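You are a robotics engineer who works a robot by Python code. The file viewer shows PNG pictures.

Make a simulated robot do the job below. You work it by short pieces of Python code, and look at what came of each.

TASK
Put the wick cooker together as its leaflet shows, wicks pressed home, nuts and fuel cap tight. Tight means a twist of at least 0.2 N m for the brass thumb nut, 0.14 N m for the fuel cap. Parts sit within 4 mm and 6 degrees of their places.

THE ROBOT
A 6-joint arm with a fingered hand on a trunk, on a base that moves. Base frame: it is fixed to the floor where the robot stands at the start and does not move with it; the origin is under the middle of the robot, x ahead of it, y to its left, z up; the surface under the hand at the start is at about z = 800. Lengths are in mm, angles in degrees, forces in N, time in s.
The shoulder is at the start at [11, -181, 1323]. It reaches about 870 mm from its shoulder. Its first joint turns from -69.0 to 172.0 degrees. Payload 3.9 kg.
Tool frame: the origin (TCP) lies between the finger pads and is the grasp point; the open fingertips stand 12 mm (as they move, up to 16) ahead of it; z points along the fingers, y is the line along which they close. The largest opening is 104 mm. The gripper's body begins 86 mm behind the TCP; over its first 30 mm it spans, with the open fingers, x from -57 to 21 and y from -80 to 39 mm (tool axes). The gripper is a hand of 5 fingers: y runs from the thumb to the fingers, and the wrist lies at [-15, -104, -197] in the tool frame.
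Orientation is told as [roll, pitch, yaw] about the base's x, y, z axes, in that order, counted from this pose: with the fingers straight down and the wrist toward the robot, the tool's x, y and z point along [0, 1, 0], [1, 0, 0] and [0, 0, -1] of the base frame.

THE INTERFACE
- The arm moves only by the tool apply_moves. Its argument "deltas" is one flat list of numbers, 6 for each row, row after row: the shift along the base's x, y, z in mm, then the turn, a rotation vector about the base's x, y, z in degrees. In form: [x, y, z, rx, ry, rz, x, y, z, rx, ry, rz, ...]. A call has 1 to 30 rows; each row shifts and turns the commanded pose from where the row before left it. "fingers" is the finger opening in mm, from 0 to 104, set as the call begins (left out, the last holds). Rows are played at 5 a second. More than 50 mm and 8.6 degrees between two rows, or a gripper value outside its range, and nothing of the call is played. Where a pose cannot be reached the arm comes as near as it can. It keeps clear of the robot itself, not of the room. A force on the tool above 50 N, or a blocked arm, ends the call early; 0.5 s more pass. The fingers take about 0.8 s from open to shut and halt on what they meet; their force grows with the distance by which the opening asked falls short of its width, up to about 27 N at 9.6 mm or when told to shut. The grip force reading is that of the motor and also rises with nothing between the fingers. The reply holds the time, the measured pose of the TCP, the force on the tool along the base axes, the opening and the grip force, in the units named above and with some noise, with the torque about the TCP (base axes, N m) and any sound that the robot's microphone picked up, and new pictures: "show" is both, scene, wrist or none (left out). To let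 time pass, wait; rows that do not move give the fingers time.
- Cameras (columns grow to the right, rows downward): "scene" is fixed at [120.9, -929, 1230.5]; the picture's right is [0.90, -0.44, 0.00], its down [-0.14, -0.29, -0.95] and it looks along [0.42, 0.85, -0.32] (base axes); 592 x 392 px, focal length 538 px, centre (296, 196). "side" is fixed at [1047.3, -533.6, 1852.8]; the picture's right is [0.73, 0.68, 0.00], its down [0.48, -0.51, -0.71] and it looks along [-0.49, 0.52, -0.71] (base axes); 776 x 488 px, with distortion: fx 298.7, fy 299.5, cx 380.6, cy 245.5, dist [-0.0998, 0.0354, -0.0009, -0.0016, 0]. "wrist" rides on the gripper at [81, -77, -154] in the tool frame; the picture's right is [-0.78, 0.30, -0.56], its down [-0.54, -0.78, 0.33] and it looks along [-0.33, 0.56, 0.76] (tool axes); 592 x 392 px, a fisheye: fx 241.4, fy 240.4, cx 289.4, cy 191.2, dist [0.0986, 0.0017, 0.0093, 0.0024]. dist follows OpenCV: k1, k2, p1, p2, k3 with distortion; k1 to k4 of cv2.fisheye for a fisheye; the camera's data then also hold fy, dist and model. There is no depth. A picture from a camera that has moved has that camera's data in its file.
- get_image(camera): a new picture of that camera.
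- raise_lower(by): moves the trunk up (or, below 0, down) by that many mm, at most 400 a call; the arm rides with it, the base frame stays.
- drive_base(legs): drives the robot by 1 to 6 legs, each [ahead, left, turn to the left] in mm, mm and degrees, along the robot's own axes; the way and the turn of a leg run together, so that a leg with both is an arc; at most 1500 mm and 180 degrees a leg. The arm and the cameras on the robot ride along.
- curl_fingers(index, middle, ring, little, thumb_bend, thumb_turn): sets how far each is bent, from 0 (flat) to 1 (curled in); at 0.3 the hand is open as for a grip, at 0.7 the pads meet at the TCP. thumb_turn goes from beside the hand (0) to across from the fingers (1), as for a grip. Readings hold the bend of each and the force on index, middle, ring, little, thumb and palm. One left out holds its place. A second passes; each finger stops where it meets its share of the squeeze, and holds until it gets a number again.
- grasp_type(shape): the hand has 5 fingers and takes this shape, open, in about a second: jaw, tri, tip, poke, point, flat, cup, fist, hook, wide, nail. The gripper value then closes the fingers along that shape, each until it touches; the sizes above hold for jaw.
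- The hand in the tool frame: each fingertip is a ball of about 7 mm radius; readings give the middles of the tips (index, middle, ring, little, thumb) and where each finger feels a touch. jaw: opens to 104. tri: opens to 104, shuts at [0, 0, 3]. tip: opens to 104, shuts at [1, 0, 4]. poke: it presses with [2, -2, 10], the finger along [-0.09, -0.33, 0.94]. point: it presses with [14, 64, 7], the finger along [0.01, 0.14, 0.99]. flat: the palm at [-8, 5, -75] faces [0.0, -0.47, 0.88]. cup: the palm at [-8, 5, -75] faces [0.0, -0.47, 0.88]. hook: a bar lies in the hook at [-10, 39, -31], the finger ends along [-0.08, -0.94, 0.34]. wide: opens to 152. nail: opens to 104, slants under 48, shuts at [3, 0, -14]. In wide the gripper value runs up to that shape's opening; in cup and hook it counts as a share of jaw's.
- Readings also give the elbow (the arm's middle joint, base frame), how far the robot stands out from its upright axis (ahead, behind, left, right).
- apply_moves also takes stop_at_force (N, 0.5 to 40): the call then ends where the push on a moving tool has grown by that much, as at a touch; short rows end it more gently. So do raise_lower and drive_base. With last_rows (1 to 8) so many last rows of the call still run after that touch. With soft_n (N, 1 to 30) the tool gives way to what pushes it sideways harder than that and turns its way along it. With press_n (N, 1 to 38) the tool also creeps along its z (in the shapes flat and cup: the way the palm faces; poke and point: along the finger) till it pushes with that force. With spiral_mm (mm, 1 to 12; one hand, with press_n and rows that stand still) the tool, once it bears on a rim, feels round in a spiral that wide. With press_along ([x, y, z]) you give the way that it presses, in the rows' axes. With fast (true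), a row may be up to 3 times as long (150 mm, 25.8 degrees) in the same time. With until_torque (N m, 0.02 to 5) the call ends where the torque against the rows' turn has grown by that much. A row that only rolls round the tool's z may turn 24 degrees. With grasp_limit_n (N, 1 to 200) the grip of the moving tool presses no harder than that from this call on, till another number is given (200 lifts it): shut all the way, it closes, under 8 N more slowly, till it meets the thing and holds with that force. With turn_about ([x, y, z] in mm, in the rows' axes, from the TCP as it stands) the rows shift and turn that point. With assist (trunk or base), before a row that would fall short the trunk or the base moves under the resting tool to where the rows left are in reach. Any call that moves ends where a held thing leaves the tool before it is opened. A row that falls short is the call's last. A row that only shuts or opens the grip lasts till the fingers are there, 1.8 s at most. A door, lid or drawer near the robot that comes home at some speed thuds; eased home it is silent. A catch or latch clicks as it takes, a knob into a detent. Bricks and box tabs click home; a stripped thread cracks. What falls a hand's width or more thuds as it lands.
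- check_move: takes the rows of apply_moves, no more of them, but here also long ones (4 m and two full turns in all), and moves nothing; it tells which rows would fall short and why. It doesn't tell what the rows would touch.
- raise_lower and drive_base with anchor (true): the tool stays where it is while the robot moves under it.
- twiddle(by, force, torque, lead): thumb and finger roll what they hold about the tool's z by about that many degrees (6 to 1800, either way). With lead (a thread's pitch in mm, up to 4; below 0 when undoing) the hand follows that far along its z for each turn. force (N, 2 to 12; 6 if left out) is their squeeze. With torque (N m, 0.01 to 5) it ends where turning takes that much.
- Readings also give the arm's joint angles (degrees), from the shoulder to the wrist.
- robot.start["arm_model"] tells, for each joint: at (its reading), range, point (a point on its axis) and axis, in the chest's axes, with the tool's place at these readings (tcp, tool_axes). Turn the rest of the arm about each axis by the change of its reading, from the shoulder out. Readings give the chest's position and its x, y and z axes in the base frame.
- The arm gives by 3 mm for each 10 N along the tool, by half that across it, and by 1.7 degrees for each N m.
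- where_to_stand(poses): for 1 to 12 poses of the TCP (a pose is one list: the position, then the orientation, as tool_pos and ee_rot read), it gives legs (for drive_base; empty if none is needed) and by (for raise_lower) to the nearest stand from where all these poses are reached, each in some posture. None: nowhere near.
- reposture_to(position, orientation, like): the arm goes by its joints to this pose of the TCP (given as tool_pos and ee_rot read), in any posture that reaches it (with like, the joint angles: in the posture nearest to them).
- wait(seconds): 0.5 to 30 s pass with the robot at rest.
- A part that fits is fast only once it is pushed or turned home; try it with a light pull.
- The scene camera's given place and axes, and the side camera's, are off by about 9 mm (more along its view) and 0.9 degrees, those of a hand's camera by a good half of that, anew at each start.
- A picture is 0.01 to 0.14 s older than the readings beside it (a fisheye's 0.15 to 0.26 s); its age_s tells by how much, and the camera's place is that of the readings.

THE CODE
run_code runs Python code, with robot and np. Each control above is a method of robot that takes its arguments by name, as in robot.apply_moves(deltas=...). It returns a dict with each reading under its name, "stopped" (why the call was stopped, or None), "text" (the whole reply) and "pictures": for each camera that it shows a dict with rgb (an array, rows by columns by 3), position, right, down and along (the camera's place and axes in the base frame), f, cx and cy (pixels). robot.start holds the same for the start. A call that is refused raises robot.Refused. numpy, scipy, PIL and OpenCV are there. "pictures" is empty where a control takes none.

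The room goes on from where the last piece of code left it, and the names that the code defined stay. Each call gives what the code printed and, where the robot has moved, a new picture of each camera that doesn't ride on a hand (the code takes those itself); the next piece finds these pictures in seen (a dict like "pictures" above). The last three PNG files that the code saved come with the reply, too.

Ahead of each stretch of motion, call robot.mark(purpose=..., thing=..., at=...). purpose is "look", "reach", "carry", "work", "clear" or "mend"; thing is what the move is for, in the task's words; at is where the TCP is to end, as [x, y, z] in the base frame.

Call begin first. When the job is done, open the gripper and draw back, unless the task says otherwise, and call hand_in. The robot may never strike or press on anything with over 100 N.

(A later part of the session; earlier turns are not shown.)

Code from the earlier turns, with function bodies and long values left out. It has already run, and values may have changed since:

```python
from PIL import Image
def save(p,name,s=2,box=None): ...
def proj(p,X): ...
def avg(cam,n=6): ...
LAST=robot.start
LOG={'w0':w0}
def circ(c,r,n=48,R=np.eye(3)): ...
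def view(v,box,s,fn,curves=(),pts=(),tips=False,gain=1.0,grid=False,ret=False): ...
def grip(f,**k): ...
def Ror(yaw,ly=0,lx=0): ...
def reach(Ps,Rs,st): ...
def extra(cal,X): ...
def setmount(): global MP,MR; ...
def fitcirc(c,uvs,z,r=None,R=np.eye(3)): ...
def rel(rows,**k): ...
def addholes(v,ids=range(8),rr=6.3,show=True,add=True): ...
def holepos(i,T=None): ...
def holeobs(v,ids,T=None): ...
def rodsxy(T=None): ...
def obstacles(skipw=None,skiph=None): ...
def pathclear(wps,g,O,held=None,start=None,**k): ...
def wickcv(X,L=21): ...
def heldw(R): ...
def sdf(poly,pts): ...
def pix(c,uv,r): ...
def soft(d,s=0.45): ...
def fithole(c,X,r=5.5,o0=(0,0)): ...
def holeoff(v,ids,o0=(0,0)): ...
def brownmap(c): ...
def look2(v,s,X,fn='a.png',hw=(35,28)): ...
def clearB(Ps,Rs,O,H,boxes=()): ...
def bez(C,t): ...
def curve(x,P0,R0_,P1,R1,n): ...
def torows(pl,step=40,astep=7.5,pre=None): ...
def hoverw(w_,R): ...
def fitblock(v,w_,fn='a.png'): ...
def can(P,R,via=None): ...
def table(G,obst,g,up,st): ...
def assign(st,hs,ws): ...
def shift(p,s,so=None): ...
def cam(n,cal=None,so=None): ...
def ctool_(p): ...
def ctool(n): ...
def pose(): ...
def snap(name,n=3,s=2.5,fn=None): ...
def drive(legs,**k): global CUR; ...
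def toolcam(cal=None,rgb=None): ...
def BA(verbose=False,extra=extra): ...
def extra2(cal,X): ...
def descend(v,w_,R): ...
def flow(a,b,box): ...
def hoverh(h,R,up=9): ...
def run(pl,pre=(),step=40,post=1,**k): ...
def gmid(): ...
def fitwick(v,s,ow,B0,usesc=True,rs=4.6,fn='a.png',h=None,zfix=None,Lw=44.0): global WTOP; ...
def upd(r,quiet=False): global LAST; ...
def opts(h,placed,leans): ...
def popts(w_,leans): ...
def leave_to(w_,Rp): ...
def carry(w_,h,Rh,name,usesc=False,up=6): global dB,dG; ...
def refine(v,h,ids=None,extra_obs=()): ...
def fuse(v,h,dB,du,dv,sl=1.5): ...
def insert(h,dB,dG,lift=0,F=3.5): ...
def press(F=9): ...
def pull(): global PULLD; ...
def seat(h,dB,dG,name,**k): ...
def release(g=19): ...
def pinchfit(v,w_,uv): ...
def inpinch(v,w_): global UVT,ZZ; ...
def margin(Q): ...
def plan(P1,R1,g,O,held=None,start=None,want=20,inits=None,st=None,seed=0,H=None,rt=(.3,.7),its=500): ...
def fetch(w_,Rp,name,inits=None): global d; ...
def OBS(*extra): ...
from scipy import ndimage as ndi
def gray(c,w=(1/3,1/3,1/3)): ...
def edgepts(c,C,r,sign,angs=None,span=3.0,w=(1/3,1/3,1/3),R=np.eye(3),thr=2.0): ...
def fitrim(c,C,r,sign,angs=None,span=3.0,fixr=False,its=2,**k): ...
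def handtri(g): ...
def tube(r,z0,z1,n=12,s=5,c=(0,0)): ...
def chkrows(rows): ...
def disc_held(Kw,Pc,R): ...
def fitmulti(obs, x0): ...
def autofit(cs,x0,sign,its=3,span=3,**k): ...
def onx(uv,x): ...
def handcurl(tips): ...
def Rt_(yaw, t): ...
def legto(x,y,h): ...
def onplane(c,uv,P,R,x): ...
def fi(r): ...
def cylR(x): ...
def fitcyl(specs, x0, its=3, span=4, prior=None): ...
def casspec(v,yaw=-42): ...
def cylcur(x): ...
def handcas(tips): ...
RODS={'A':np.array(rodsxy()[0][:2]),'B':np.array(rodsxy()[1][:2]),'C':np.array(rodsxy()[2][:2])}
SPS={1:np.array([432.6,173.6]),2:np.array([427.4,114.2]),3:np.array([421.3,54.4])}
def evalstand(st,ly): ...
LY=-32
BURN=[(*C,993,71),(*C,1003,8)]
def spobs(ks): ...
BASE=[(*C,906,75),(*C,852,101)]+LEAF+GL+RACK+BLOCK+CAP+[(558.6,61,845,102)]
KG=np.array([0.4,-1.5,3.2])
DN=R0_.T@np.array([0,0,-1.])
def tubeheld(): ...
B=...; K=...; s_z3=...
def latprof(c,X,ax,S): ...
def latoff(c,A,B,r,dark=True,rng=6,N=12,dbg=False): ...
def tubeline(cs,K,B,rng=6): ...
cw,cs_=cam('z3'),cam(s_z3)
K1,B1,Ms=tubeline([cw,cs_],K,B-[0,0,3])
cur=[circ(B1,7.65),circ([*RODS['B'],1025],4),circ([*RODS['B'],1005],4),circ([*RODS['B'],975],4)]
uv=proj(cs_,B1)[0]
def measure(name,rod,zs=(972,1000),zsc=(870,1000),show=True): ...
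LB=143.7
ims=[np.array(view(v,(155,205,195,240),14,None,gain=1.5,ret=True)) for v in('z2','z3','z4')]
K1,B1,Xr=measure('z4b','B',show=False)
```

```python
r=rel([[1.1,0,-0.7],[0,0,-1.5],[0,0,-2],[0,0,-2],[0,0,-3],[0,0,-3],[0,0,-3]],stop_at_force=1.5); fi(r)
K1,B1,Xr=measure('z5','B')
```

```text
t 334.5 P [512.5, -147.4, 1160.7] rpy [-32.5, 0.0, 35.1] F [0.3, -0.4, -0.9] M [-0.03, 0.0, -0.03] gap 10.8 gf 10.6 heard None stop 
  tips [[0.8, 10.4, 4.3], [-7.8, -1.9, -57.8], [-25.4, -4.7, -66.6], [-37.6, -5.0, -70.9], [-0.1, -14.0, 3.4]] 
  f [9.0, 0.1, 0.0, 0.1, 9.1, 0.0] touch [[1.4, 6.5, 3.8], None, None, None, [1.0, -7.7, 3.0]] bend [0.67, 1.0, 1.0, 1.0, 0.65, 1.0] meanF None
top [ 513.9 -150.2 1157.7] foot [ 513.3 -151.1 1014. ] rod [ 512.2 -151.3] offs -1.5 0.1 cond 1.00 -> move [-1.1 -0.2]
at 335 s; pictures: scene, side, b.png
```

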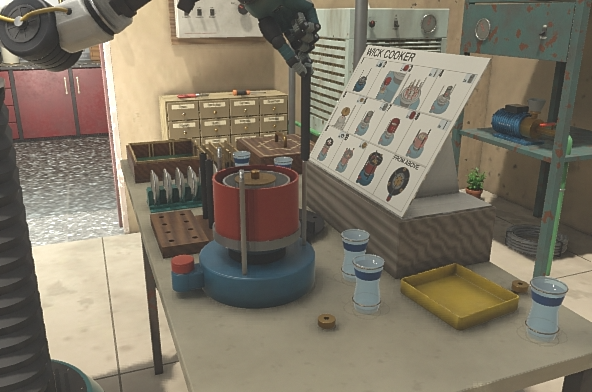

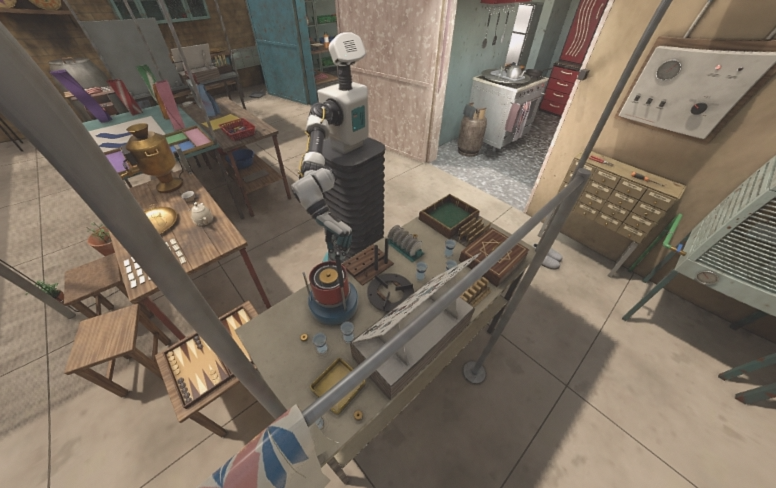

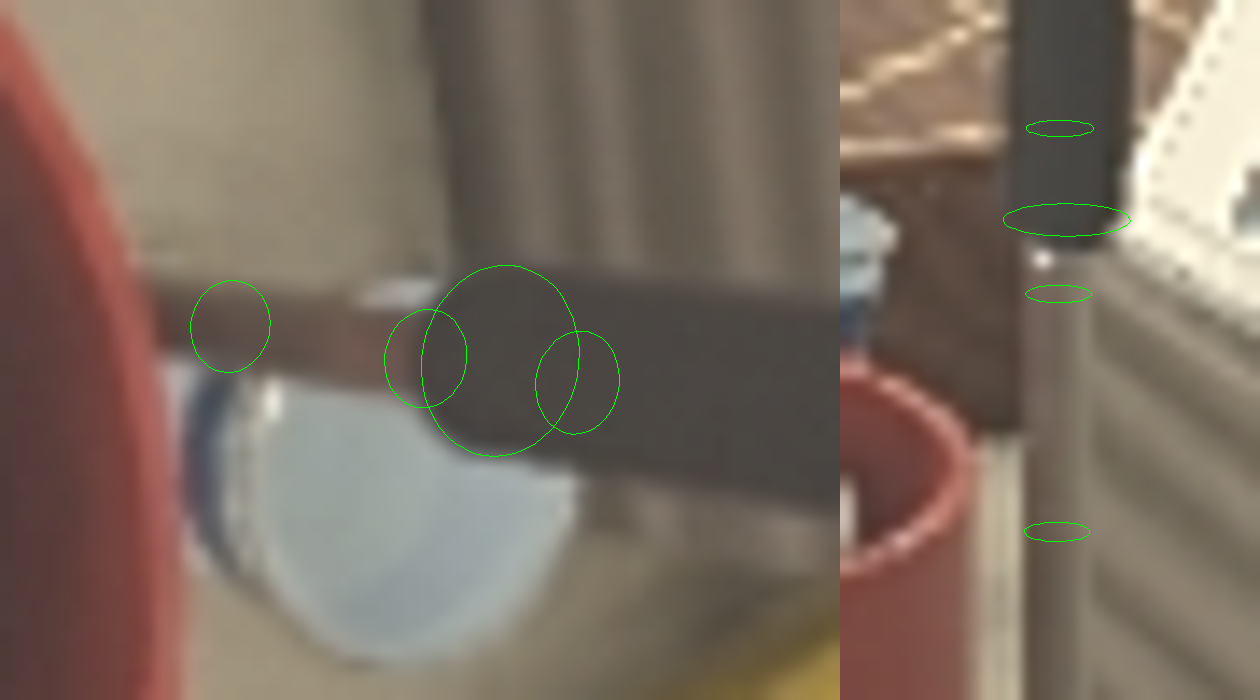

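```python
r=rel([[-0.4,-0.3,-12],[-0.5,-0.3,-24],[-0.2,-0.1,-30],[0,0,-32],[0,0,-28],[0,0,-16],[0,0,-7]])
r=rel([[0,0,-4],[0,0,-4],[0,0,-3],[0,0,-2],[0,0,-2],[0,0,-2]],stop_at_force=2); fi(r)
p=snap('z6',fn='a.png'); s=avg('scene',6); view(s,(195,110,345,290),6,'b.png',curves=[circ([*RODS['B'],852],7.65),circ([*RODS['B'],1002],7.65)],gain=1.3)
```

```text
t 336.3 P [512.6, -147.8, 1011.5] rpy [-32.5, 0.0, 35.1] F [0.5, 0.8, -1.1] M [-0.06, 0.02, 0.03] gap 11.2 gf 11.5 heard None stop 
t 337.9 P [513.3, -147.7, 1002.1] rpy [-32.5, -0.1, 35.1] F [0.3, 1.3, 0.6] M [0.01, 0.02, 0.01] gap 11.2 gf 11.1 heard None stop stopped in row 5: the force on the tool changed by as much as was aske
  tips [[0.8, 10.4, 4.3], [-7.8, -1.9, -57.8], [-25.4, -4.7, -66.6], [-37.6, -5.0, -70.9], [-0.1, -14.0, 3.4]] 
  f [9.4, 0.1, 0.1, 0.1, 9.5, 0.0] touch [[1.5, 6.1, 4.9], None, None, None, [1.1, -7.3, 3.1]] bend [0.67, 1.0, 1.0, 1.0, 0.65, 1.0] meanF None
at 338 s; pictures: scene, side, a.png, b.png
```

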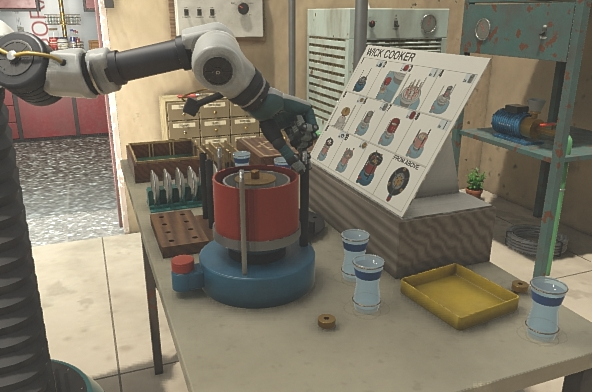

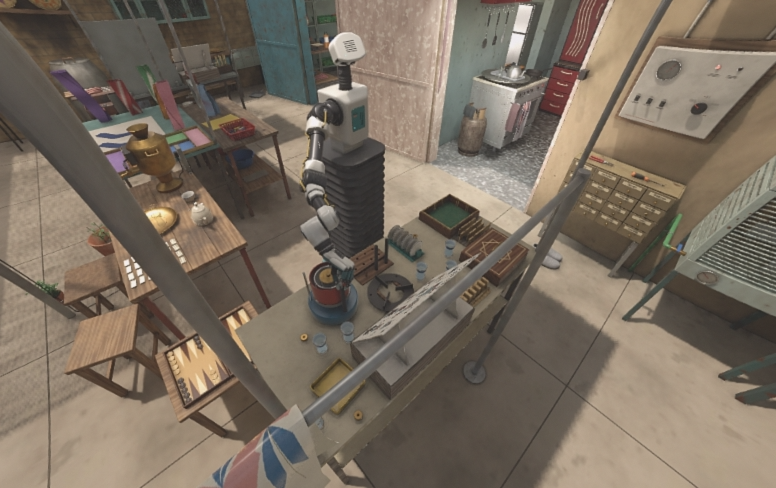

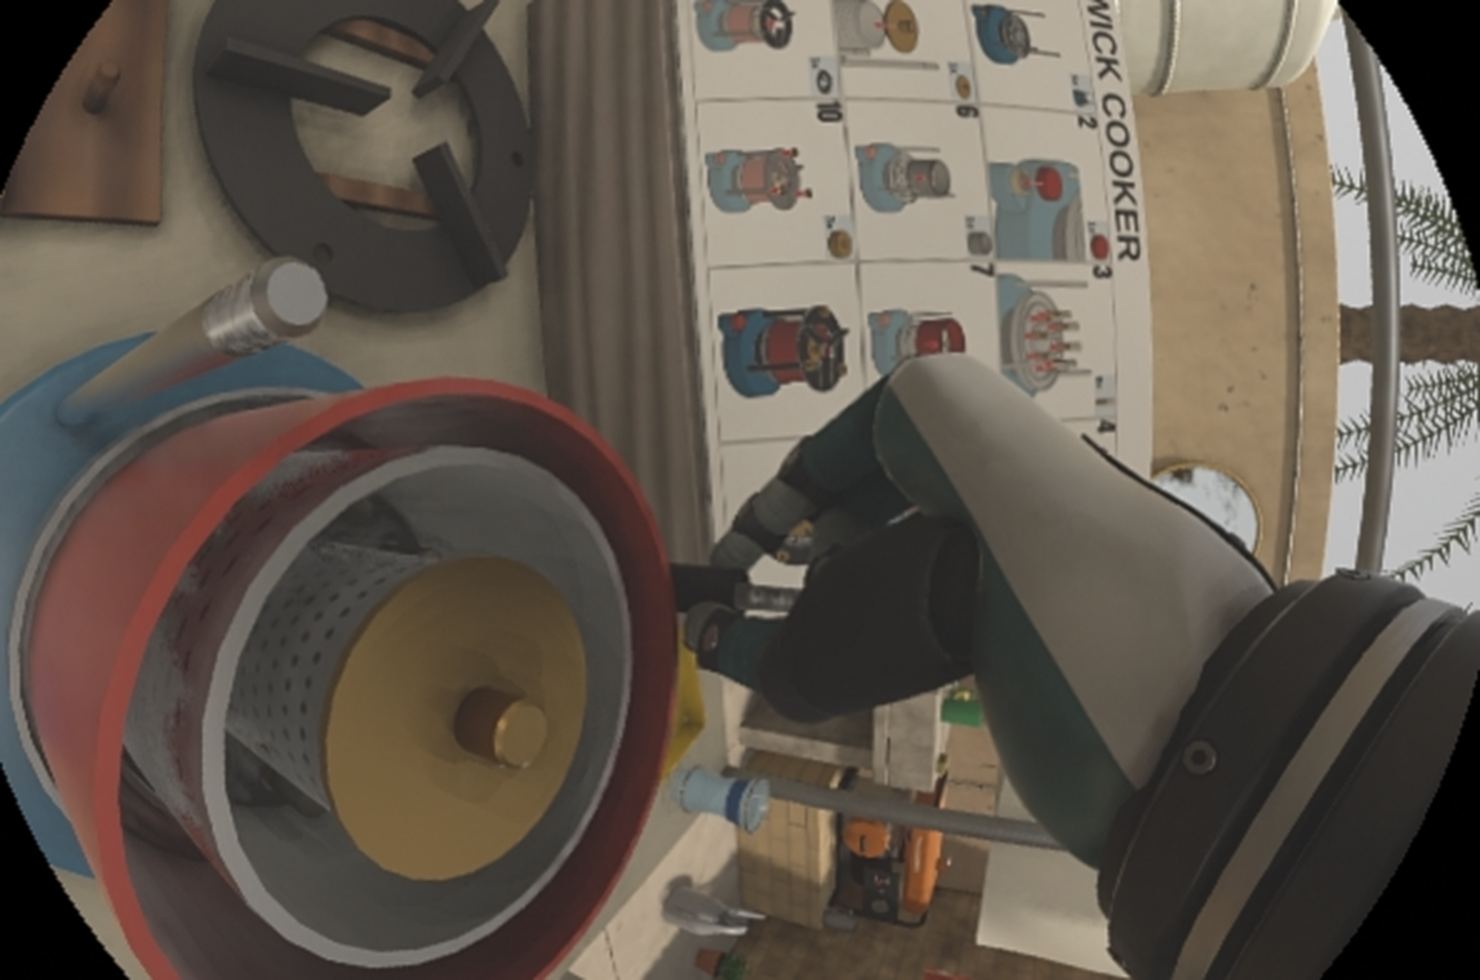

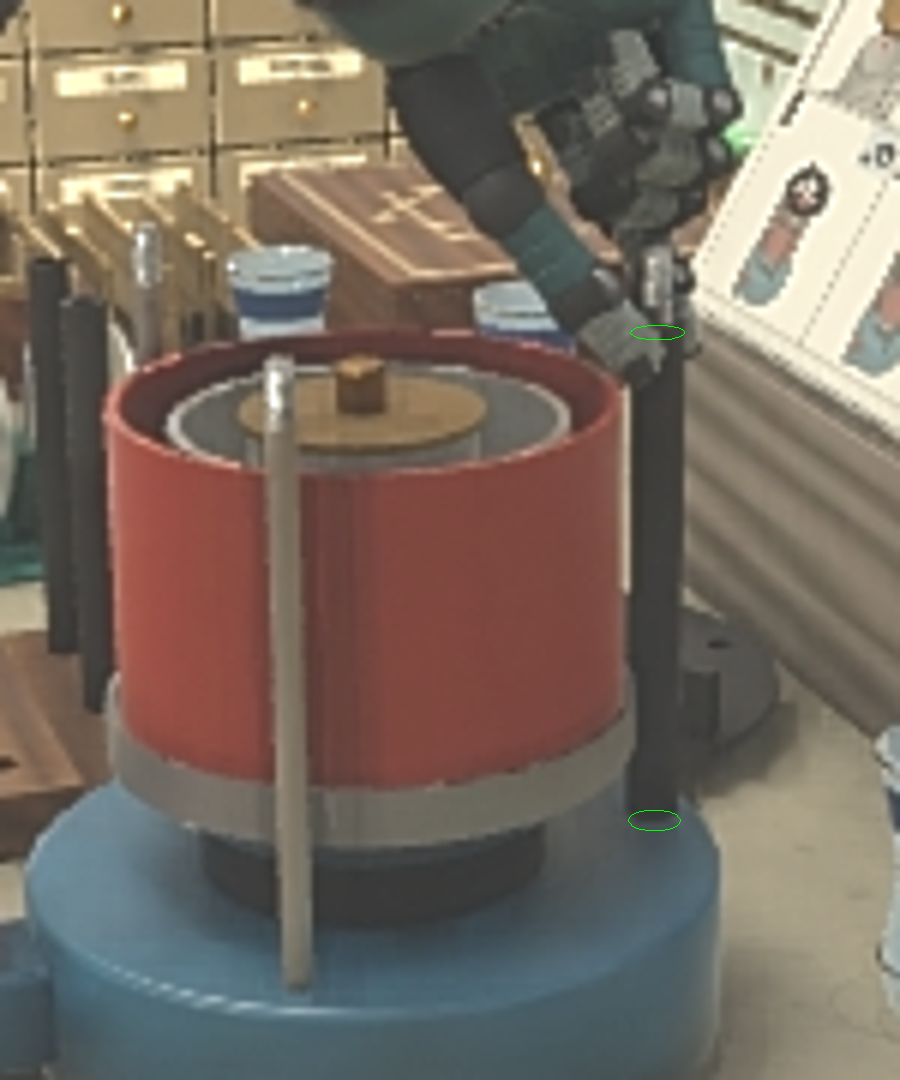

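```python
PEG=lambda ks:[(*SPS[k],845,4) for k in ks]
def tospacer(k,yaw,rest,name,placed):
    P0,R0_=pose(); RP=Ror(yaw,LY); PG=np.r_[SPS[k],952]-RP@np.array([0,-1.2,3.8])
    pl=plan(PG+[0,0,24],RP,28,rodsxy()+BURN+BASE+spobs(rest+(k,)),start=(P0+[0,0,40],R0_),want=22,inits=[([P0[0]*.7+PG[0]*.3+20,P0[1]*.7+PG[1]*.3,1080],[PG[0]+10,PG[1]-40,1030])],its=600)
    print(pl['Ps'][::25].round().tolist())
    if not pl['ok']: return
    robot.mark(purpose='clear',thing='spacer tube',at=[float(v) for v in P0+[0,0,40]])
    r=rel([[0,0,0],[0,0,1.5]],fingers=28,grasp_limit_n=20)
    robot.mark(purpose='reach',thing='spacer tube',at=list(PG))
    r=run(pl,pre=[[0,0,14],[0,0,24.5]],post=2); fi(r)
    p=snap(name,fn='a.png'); Pt,Rt=p['tool']; print(Pt)
    X=np.r_[SPS[k],959.7]; c=cam(name); uv=proj(c,X)[0]
    a,b,n=latoff(c,[*X[:2],950],[*X[:2],830],7.65,rng=4); print('lateral',a,b,n.round(2))
    view(name,(uv[0]-150,uv[1]-45,uv[0]+50,uv[1]+65),7,'b.png',curves=[circ(X,7.65),circ(X,5),circ([*X[:2],810],7.65)],tips=True,gain=1.8)
    return RP
RP=tospacer(2,5,(1,),'z7','B')
```

```text
plan: length 286 shortfall 0.0 reach margin 13 zmax 1044 [15 22 33 37 30 29 40 59 80 64 40 23]
[[513.0, -148.0, 1042.0], [505.0, -122.0, 1043.0], [495.0, -93.0, 1036.0], [484.0, -61.0, 1027.0], [473.0, -27.0, 1016.0], [462.0, 8.0, 1007.0], [451.0, 43.0, 997.0], [440.0, 80.0, 988.0]]
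t 339.6 P [513.2, -147.9, 1003.6] rpy [-32.5, 0.0, 35.1] F [-0.2, 0.4, 0.4] M [0.01, 0.04, 0.03] gap 28.5 gf 0.0 heard None stop 
t 343.0 P [426.9, 116.6, 978.8] rpy [-31.7, -0.1, 5.0] F [-0.6, -0.8, -0.2] M [-0.02, 0.02, 0.01] gap 28.8 gf 0.1 heard None stop 
  tips [[0.3, 22.2, 5.3], [-10.0, -4.4, -46.7], [-24.8, -6.9, -55.0], [-36.8, -8.2, -62.3], [-1.2, -21.5, 2.7]] 
  f [0.0, 0.0, 0.1, 0.0, 0.0, 0.0] touch None bend [0.58, 0.93, 0.95, 0.96, 0.59, 1.0] meanF [0.11, 0.05, -0.03]
[427.3 116.  979.1]
lateral 0.9000000000000039 1.0000000000000044 [-0.8 -0.5 -0. ]
at 343 s; pictures: scene, side, a.png, b.png
```

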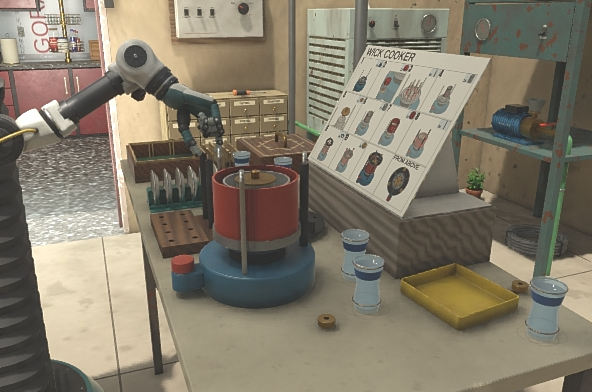

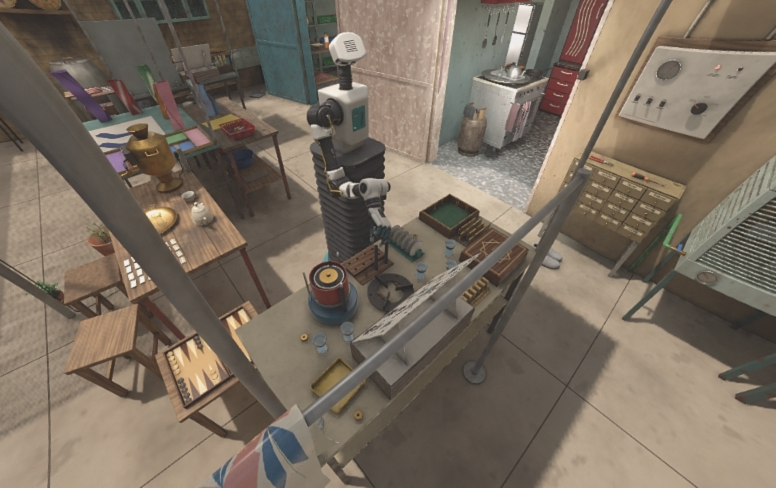

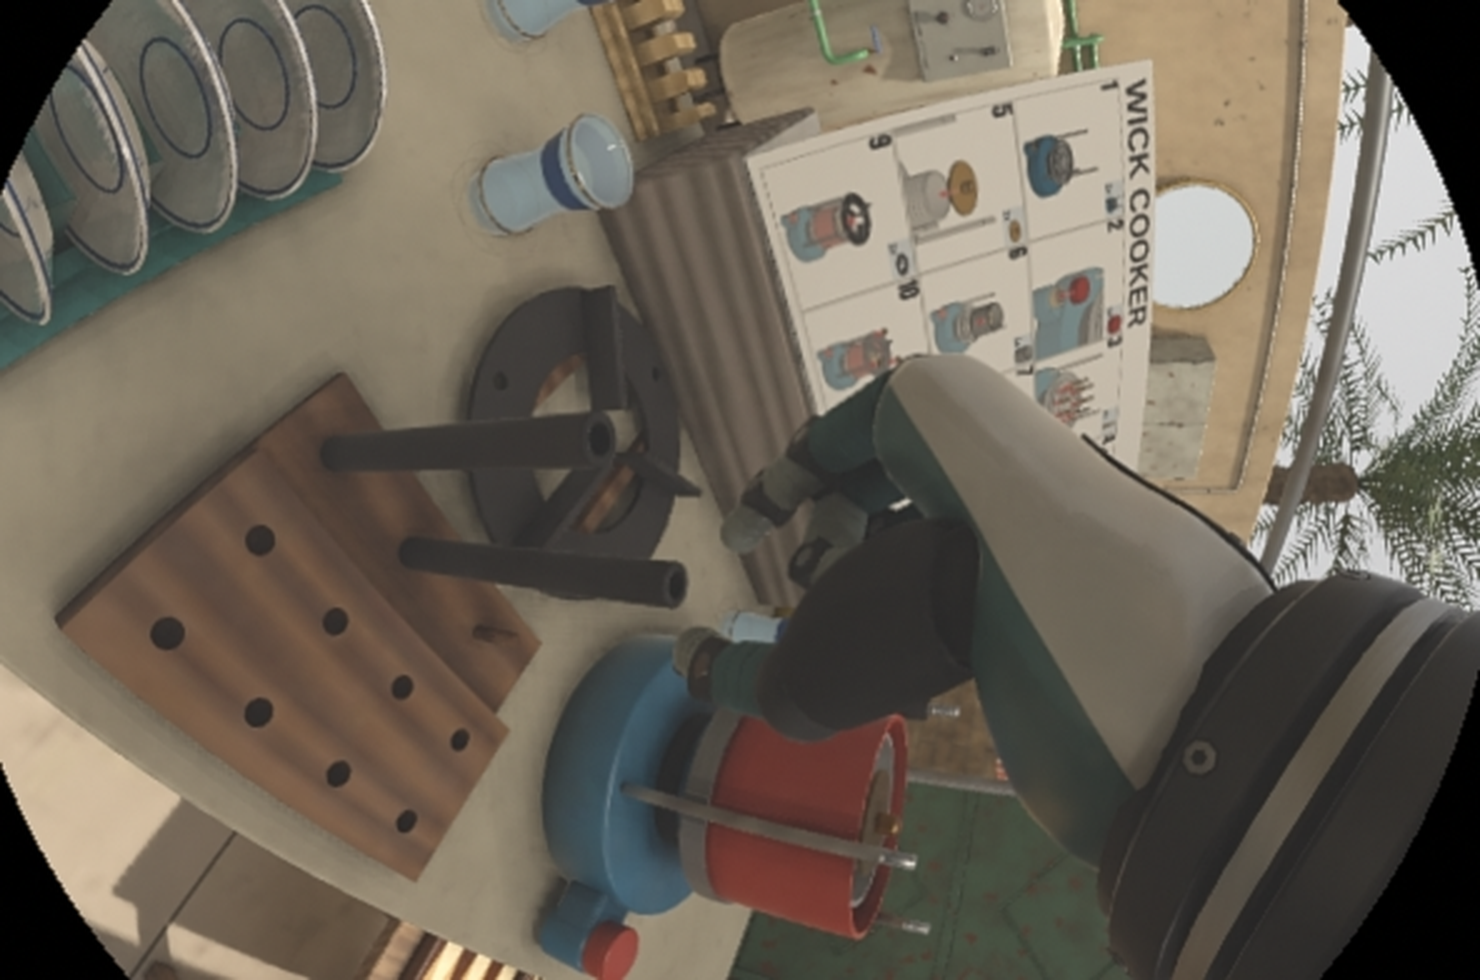

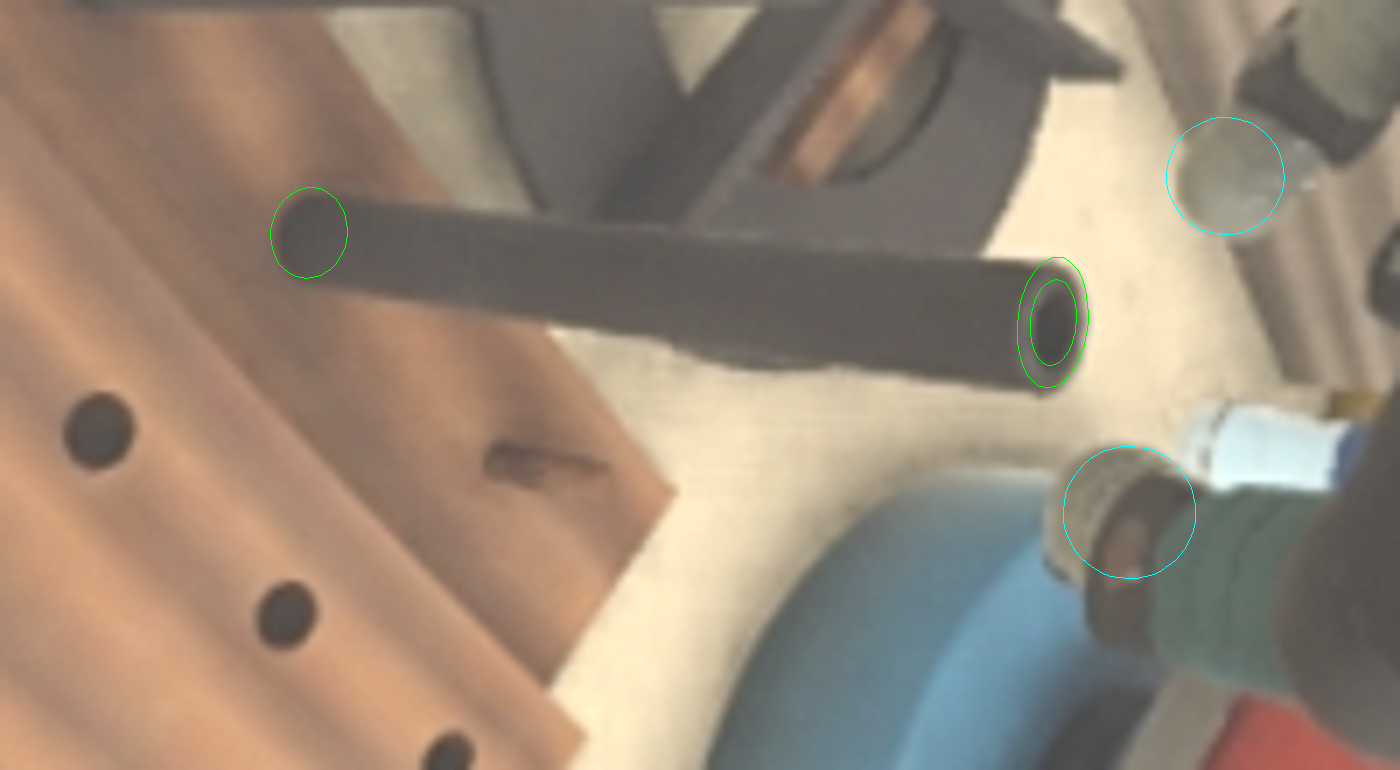

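```python
def grabspacer(k,name,RP,off):
    Pm=LOG[name]['tool'][0]; Xg=np.r_[SPS[k]+off,952.0]; T=Xg-RP@np.array([0.3,-1.4,3.6]); d=T-Pm; print(T,d)
    r=rel([[d[0]*.6,d[1]*.6,-7],[d[0]*.4,d[1]*.4,-9],[0,0,d[2]+18],[0,0,-2]])
    r=grip(0,grasp_limit_n=11); fi(r); return r
def carryspacer(k,rod,yaw,rest,inits):
    global DN
    P0,R0_=pose(); DN=R0_.T@np.array([0,0,-1.]); RB=Ror(yaw,LY+0.4); T=np.r_[RODS[rod],1025.5+7+LB]-RB@KG
    pl=plan(T+[0,0,6],RB,14,rodsxy()+BURN+BASE+spobs(rest)+PEG((k,)),held=tubeheld(),start=(P0+[0,0,40],R0_),want=16,inits=inits,its=600,rt=(.2,.8))
    print(pl['Ps'][::25].round().tolist())
    if not pl['ok']: return
    robot.mark(purpose='carry',thing='spacer tube',at=[float(T[0]),float(T[1]),1002])
    rows=[[0,0,z,0,0,0] for z in(6,14,20)]+list(torows(pl,36))+[[0,0,z,0,0,0] for z in(-4,-2,0,0,0,0)]
    t=chkrows(rows); print(t,len(rows))
    if t.startswith('every'): r=rel(rows); fi(r); return r
r=grabspacer(2,'z7',RP,np.array([-0.8,-0.5]))
if min(r['finger forces'][0],r['finger forces'][4])>6:
    r=carryspacer(2,'A',-15,(1,),[([430,60,1130],[400,-130,1220])])
    if r: K1,B1,Xr=measure('z8','A',zs=(930,1000),zsc=(910,985)); save(LOG['z8'],'a.png',2.5)
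```

```text
[427.9 115.5 955.2] [  0.6  -0.5 -23.9]
t 344.1 P [428.6, 116.2, 955.3] rpy [-31.7, -0.1, 5.0] F [-0.5, -0.6, 0.1] M [-0.01, 0.01, -0.03] gap 28.8 gf 0.0 heard None stop 
t 345.6 P [429.0, 115.6, 954.7] rpy [-31.7, -0.2, 5.0] F [0.3, 0.4, 0.0] M [-0.02, -0.01, 0.0] gap 10.8 gf 11.0 heard None stop 
  tips [[1.4, 12.7, 3.5], [-8.4, -2.9, -52.5], [-25.0, -7.6, -59.6], [-35.8, -8.7, -65.7], [1.0, -13.1, 2.4]] 
  f [9.8, 0.0, 0.0, 0.1, 9.8, 0.0] touch [[1.3, 7.7, 4.9], None, None, None, [0.4, -8.4, 2.0]] bend [0.66, 0.96, 0.98, 0.99, 0.66, 1.0] meanF [-0.02, -0.08, 0.06]
plan: length 403 shortfall 0.0 reach margin 14 zmax 1190 [ 1 19 48 73 87 57 25 17 35 40 32 15]
[[429.0, 116.0, 995.0], [430.0, 94.0, 1021.0], [432.0, 61.0, 1060.0], [432.0, 17.0, 1102.0], [427.0, -33.0, 1140.0], [417.0, -87.0, 1168.0], [403.0, -138.0, 1184.0], [388.0, -182.0, 1190.0]]
every row is in reach 22
t 350.2 P [379.5, -209.7, 1179.2] rpy [-31.3, 0.4, -14.9] F [0.6, 0.0, 0.0] M [-0.01, 0.0, -0.01] gap 10.2 gf 11.2 heard None stop 
  tips [[1.2, 11.7, 4.5], [-9.2, -2.7, -58.2], [-24.9, -5.5, -65.3], [-37.6, -5.8, -70.3], [1.0, -13.1, 2.4]] 
  f [9.7, 0.1, 0.0, 0.0, 9.6, 0.1] touch [[0.9, 6.3, 4.3], None, None, None, [1.3, -5.7, 2.1]] bend [0.66, 1.0, 1.0, 1.0, 0.66, 1.0] meanF [0.12, 0.04, -0.5]
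top [ 377.9 -211.2 1176.9] foot [ 374.6 -208.1 1033.2] rod [ 376.1 -209.6] offs -0.5 0.9 cond 0.56 -> move [ 1.5 -1.5]
at 350 s; pictures: scene, side, b.png, a.png
```

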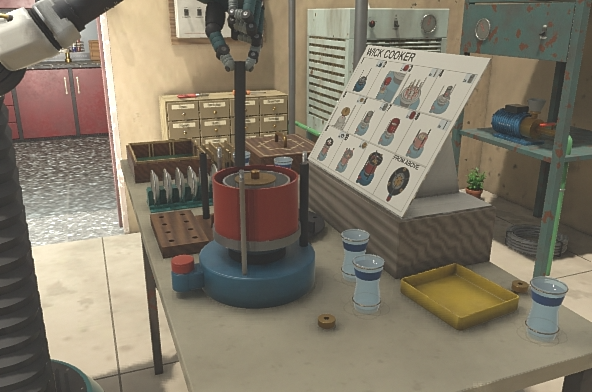

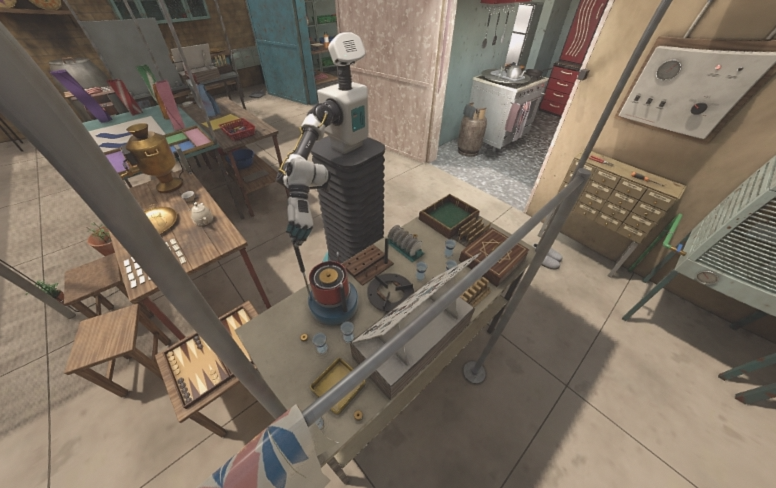

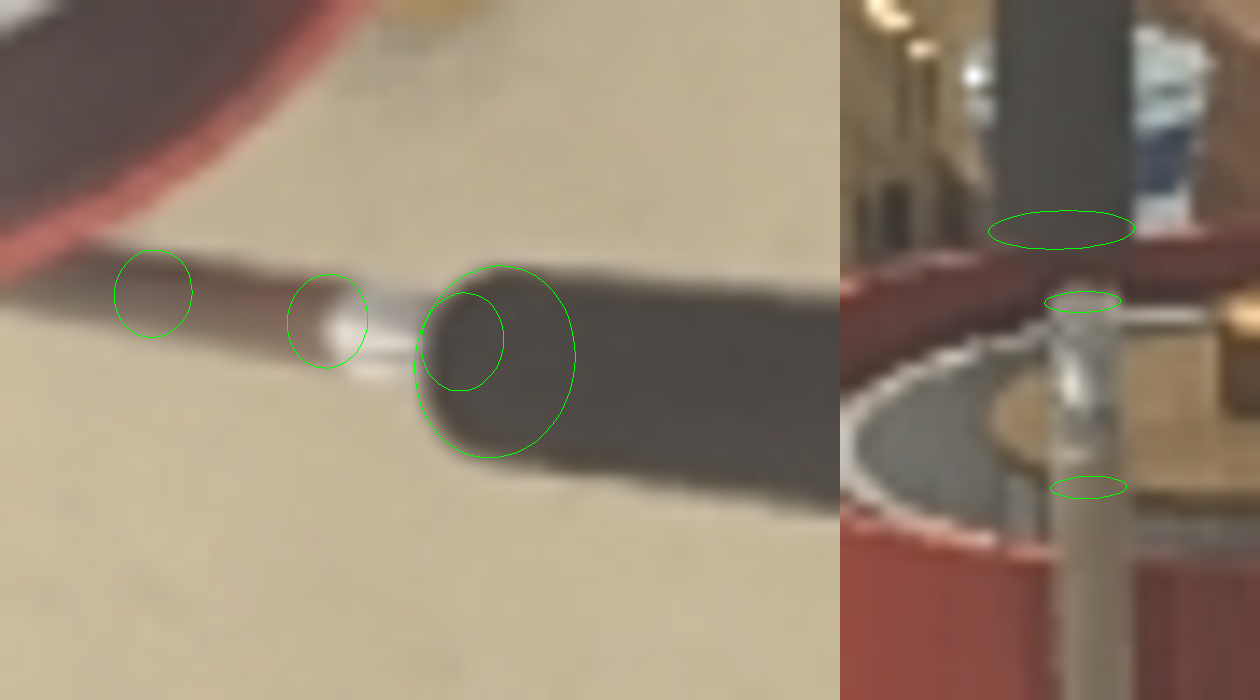

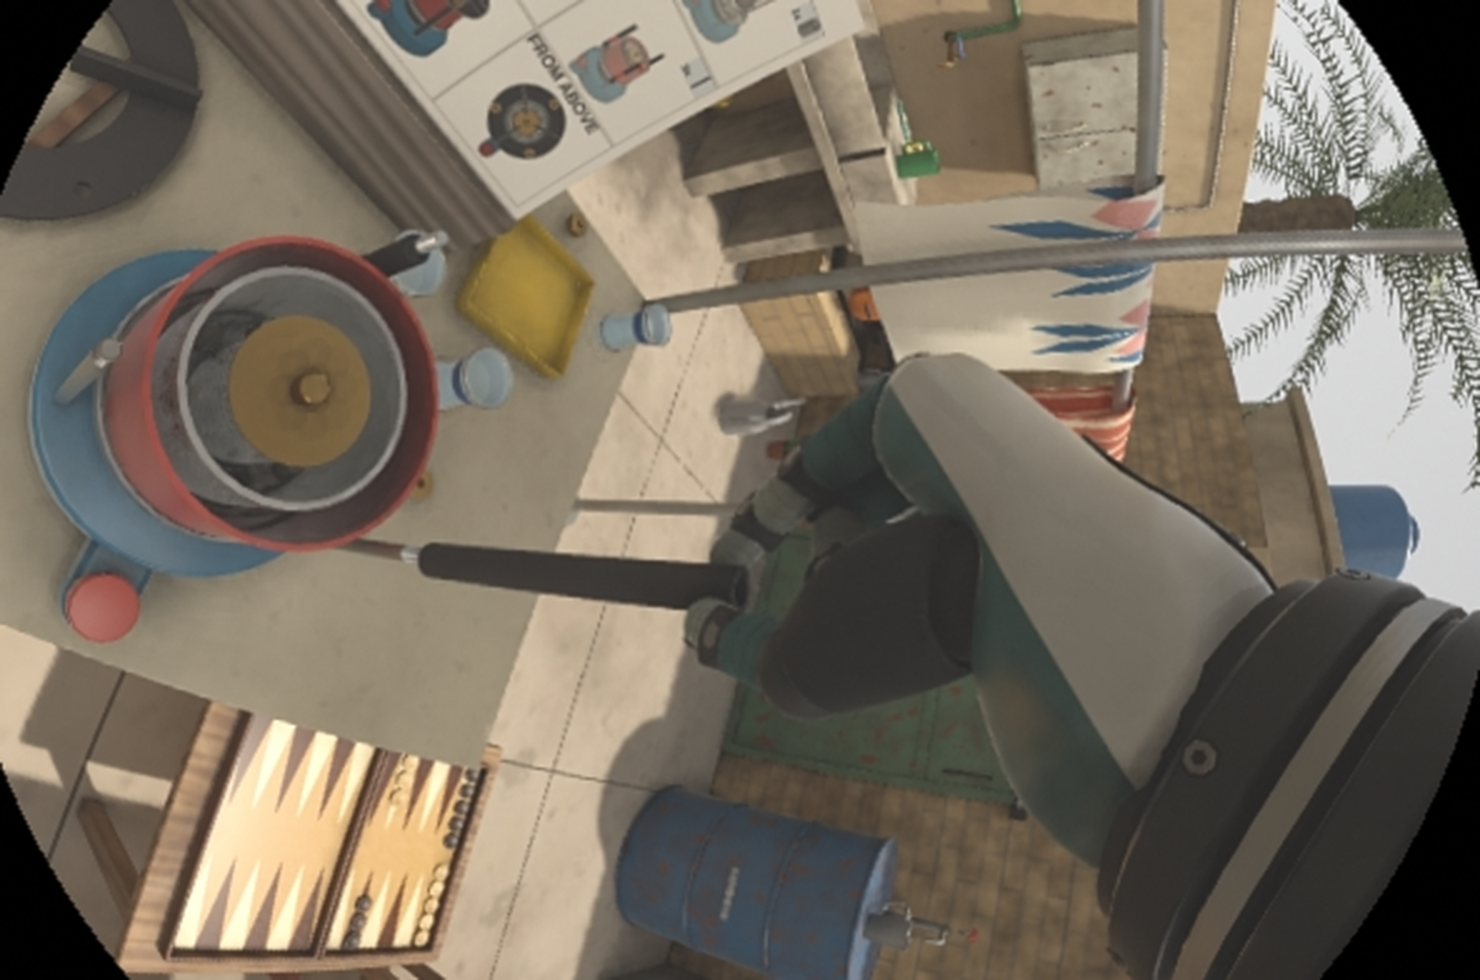

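```python
r=rel([[1.4,-1.3,-2.5],[0,0,-1.5],[0,0,0],[0,0,0]])
K1,B1,Xr=measure('z9','A',zs=(965,1000),zsc=(910,985))
```

```text
t 351.3 P [380.2, -209.8, 1175.4] rpy [-31.3, 0.3, -14.9] F [0.2, -0.5, -0.5] M [-0.01, -0.01, 0.04] gap 10.2 gf 11.4 heard None stop 
top [ 379.6 -212.  1172.2] foot [ 375.9 -209.4 1028.5] rod [ 376.5 -208.4] offs 0.2 0.9 cond 0.57 -> move [0.6 1. ]
at 351 s; pictures: scene, side, b.png
```

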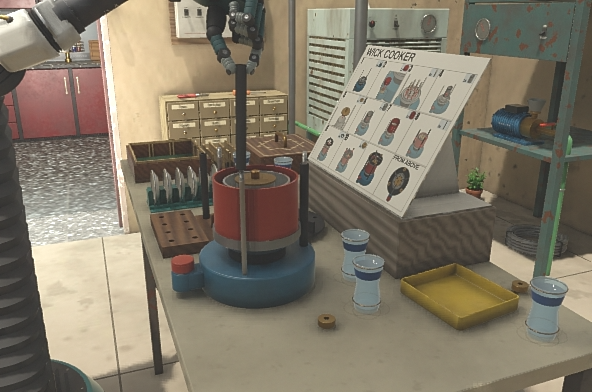

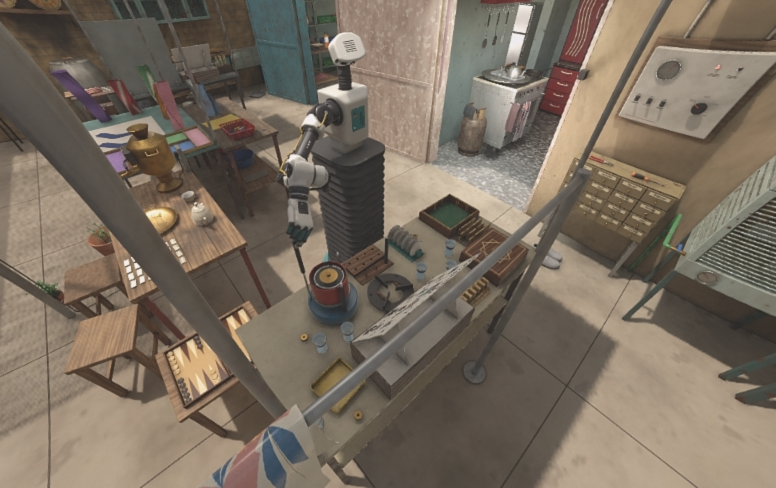

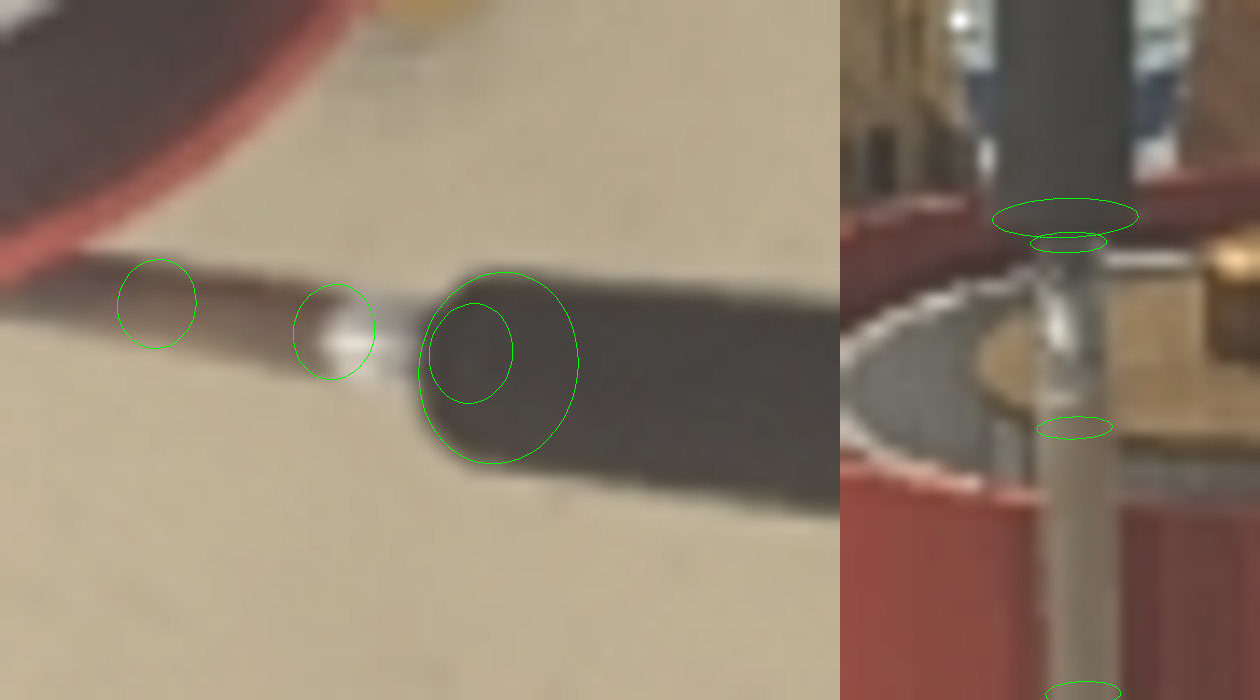

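```python
r=rel([[0.6,0.9,-0.5],[0,0,-1.5],[0,0,-2],[0,0,-2],[0,0,-3],[0,0,-3],[0,0,-3]],stop_at_force=1.5); fi(r)
K1,B1,Xr=measure('z10','A',zs=(965,1000),zsc=(910,985))
```

```text
t 353.1 P [380.7, -210.9, 1159.8] rpy [-31.3, 0.4, -14.9] F [-0.7, -0.5, -1.3] M [0.01, 0.01, 0.01] gap 10.2 gf 10.8 heard None stop 
  tips [[1.2, 11.7, 4.5], [-9.2, -2.7, -58.2], [-24.9, -4.1, -64.9], [-37.6, -5.8, -70.3], [1.0, -13.1, 2.4]] 
  f [9.8, 0.0, 0.0, 0.0, 9.7, 0.0] touch [[0.4, 6.6, 4.1], None, None, None, [2.0, -7.4, 3.1]] bend [0.66, 1.0, 1.0, 1.0, 0.66, 1.0] meanF None
top [ 379.7 -211.4 1157.2] foot [ 377.  -208.6 1013.5] rod [ 376.4 -208.9] offs -0.1 0.9 cond 0.56 -> move [-0.7 -0.3]
at 353 s; pictures: scene, side, b.png
```

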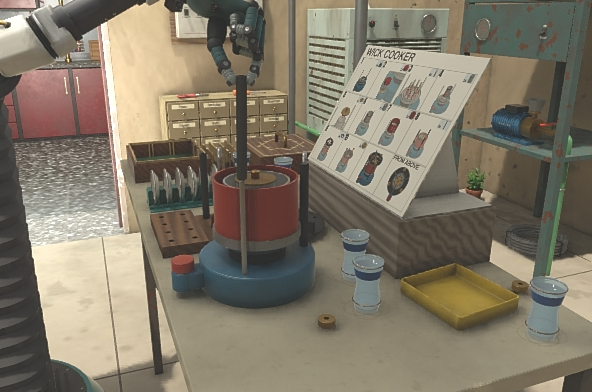

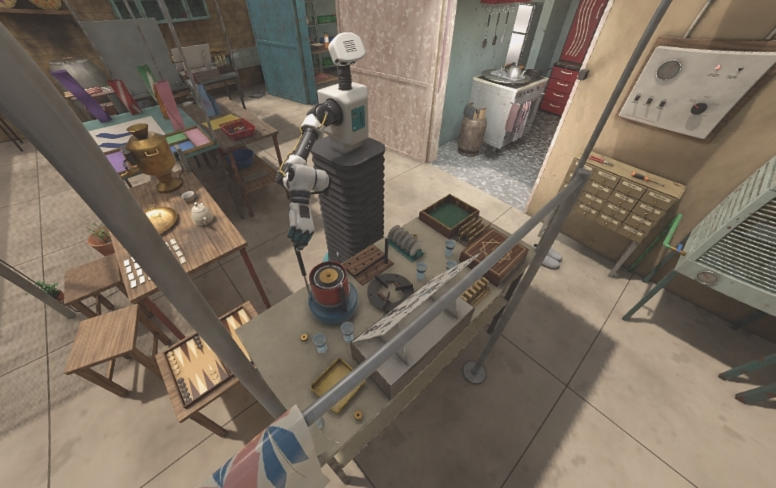

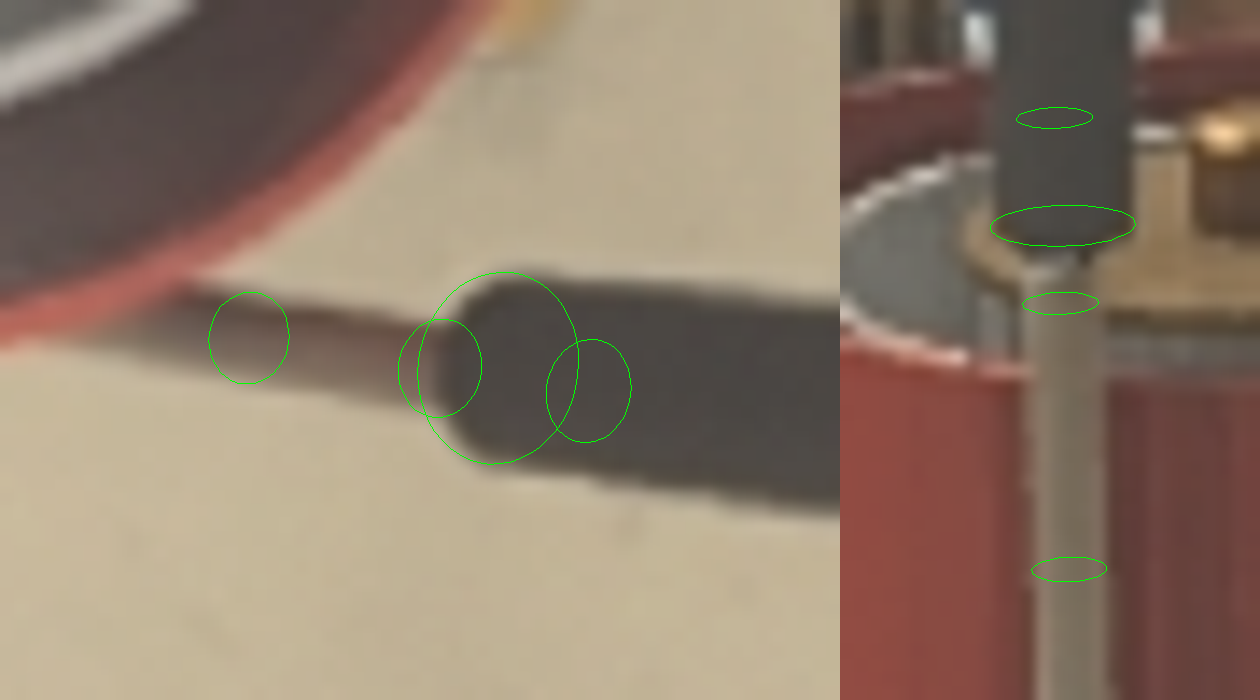

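```python
r=rel([[-1.0,0.6,-12],[-1.2,0.7,-24],[-0.8,0.4,-30],[0,0,-32],[0,0,-28],[0,0,-16],[0,0,-7]])
r=rel([[0,0,-4],[0,0,-3],[0,0,-2],[0,0,-2],[0,0,-2],[0,0,-2]],stop_at_force=2); fi(r)
s=avg('scene',6); view(s,(195,110,345,290),6,'c.png',curves=[circ([*RODS['A'],855],7.65)],gain=1.3)
if 999<pose()[0][2]<1005 and r['stopped']:
    RP=tospacer(1,38,(),'z11','A')
```

```text
t 354.8 P [376.8, -208.8, 1009.9] rpy [-31.3, 0.3, -14.9] F [-0.5, -0.6, -1.0] M [-0.01, -0.04, -0.02] gap 10.1 gf 11.2 heard None stop 
t 356.5 P [376.9, -207.2, 1001.6] rpy [-31.3, 0.3, -14.9] F [0.4, -1.2, 0.7] M [-0.01, -0.03, 0.06] gap 10.1 gf 11.2 heard None stop stopped in row 6: the force on the tool changed by as much as was aske
  tips [[1.3, 10.6, 4.1], [-9.2, -2.7, -58.2], [-24.9, -4.1, -64.9], [-37.6, -5.8, -70.3], [1.0, -13.1, 2.4]] 
  f [10.0, 0.1, 0.0, 0.0, 10.2, 0.0] touch [[0.7, 7.4, 4.0], None, None, None, [0.4, -6.9, 3.3]] bend [0.66, 1.0, 1.0, 1.0, 0.66, 1.0] meanF None
plan: length 402 shortfall 0.0 reach margin 15 zmax 1056 [13 21 42 43 35 22 48 88 82 50 29 19]
[[377.0, -207.0, 1042.0], [381.0, -181.0, 1051.0], [387.0, -135.0, 1056.0], [396.0, -75.0, 1052.0], [406.0, -7.0, 1040.0], [417.0, 58.0, 1024.0], [427.0, 113.0, 1007.0], [433.0, 153.0, 993.0]]
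t 358.3 P [376.9, -207.3, 1003.2] rpy [-31.3, 0.3, -14.9] F [0.3, 0.0, -0.1] M [0.04, -0.02, -0.04] gap 28.9 gf 0.1 heard None stop 
t 361.7 P [432.0, 174.5, 978.4] rpy [-32.3, 0.0, 37.7] F [0.7, 0.7, 0.4] M [0.01, 0.0, -0.02] gap 28.9 gf 0.0 heard None stop 
  tips [[-0.1, 20.6, 3.7], [-8.8, -4.6, -47.3], [-24.8, -6.7, -54.6], [-37.4, -8.1, -62.1], [-0.5, -22.0, 3.4]] 
  f [0.0, 0.0, 0.1, 0.1, 0.0, 0.0] touch None bend [0.58, 0.93, 0.95, 0.96, 0.59, 1.0] meanF [-0.21, 0.4, -0.1]
[433.1 174.  979.2]
lateral 1.5000000000000053 1.2000000000000046 [-0.4 -0.9 -0. ]
at 362 s; pictures: scene, side, c.png, a.png, b.png
```

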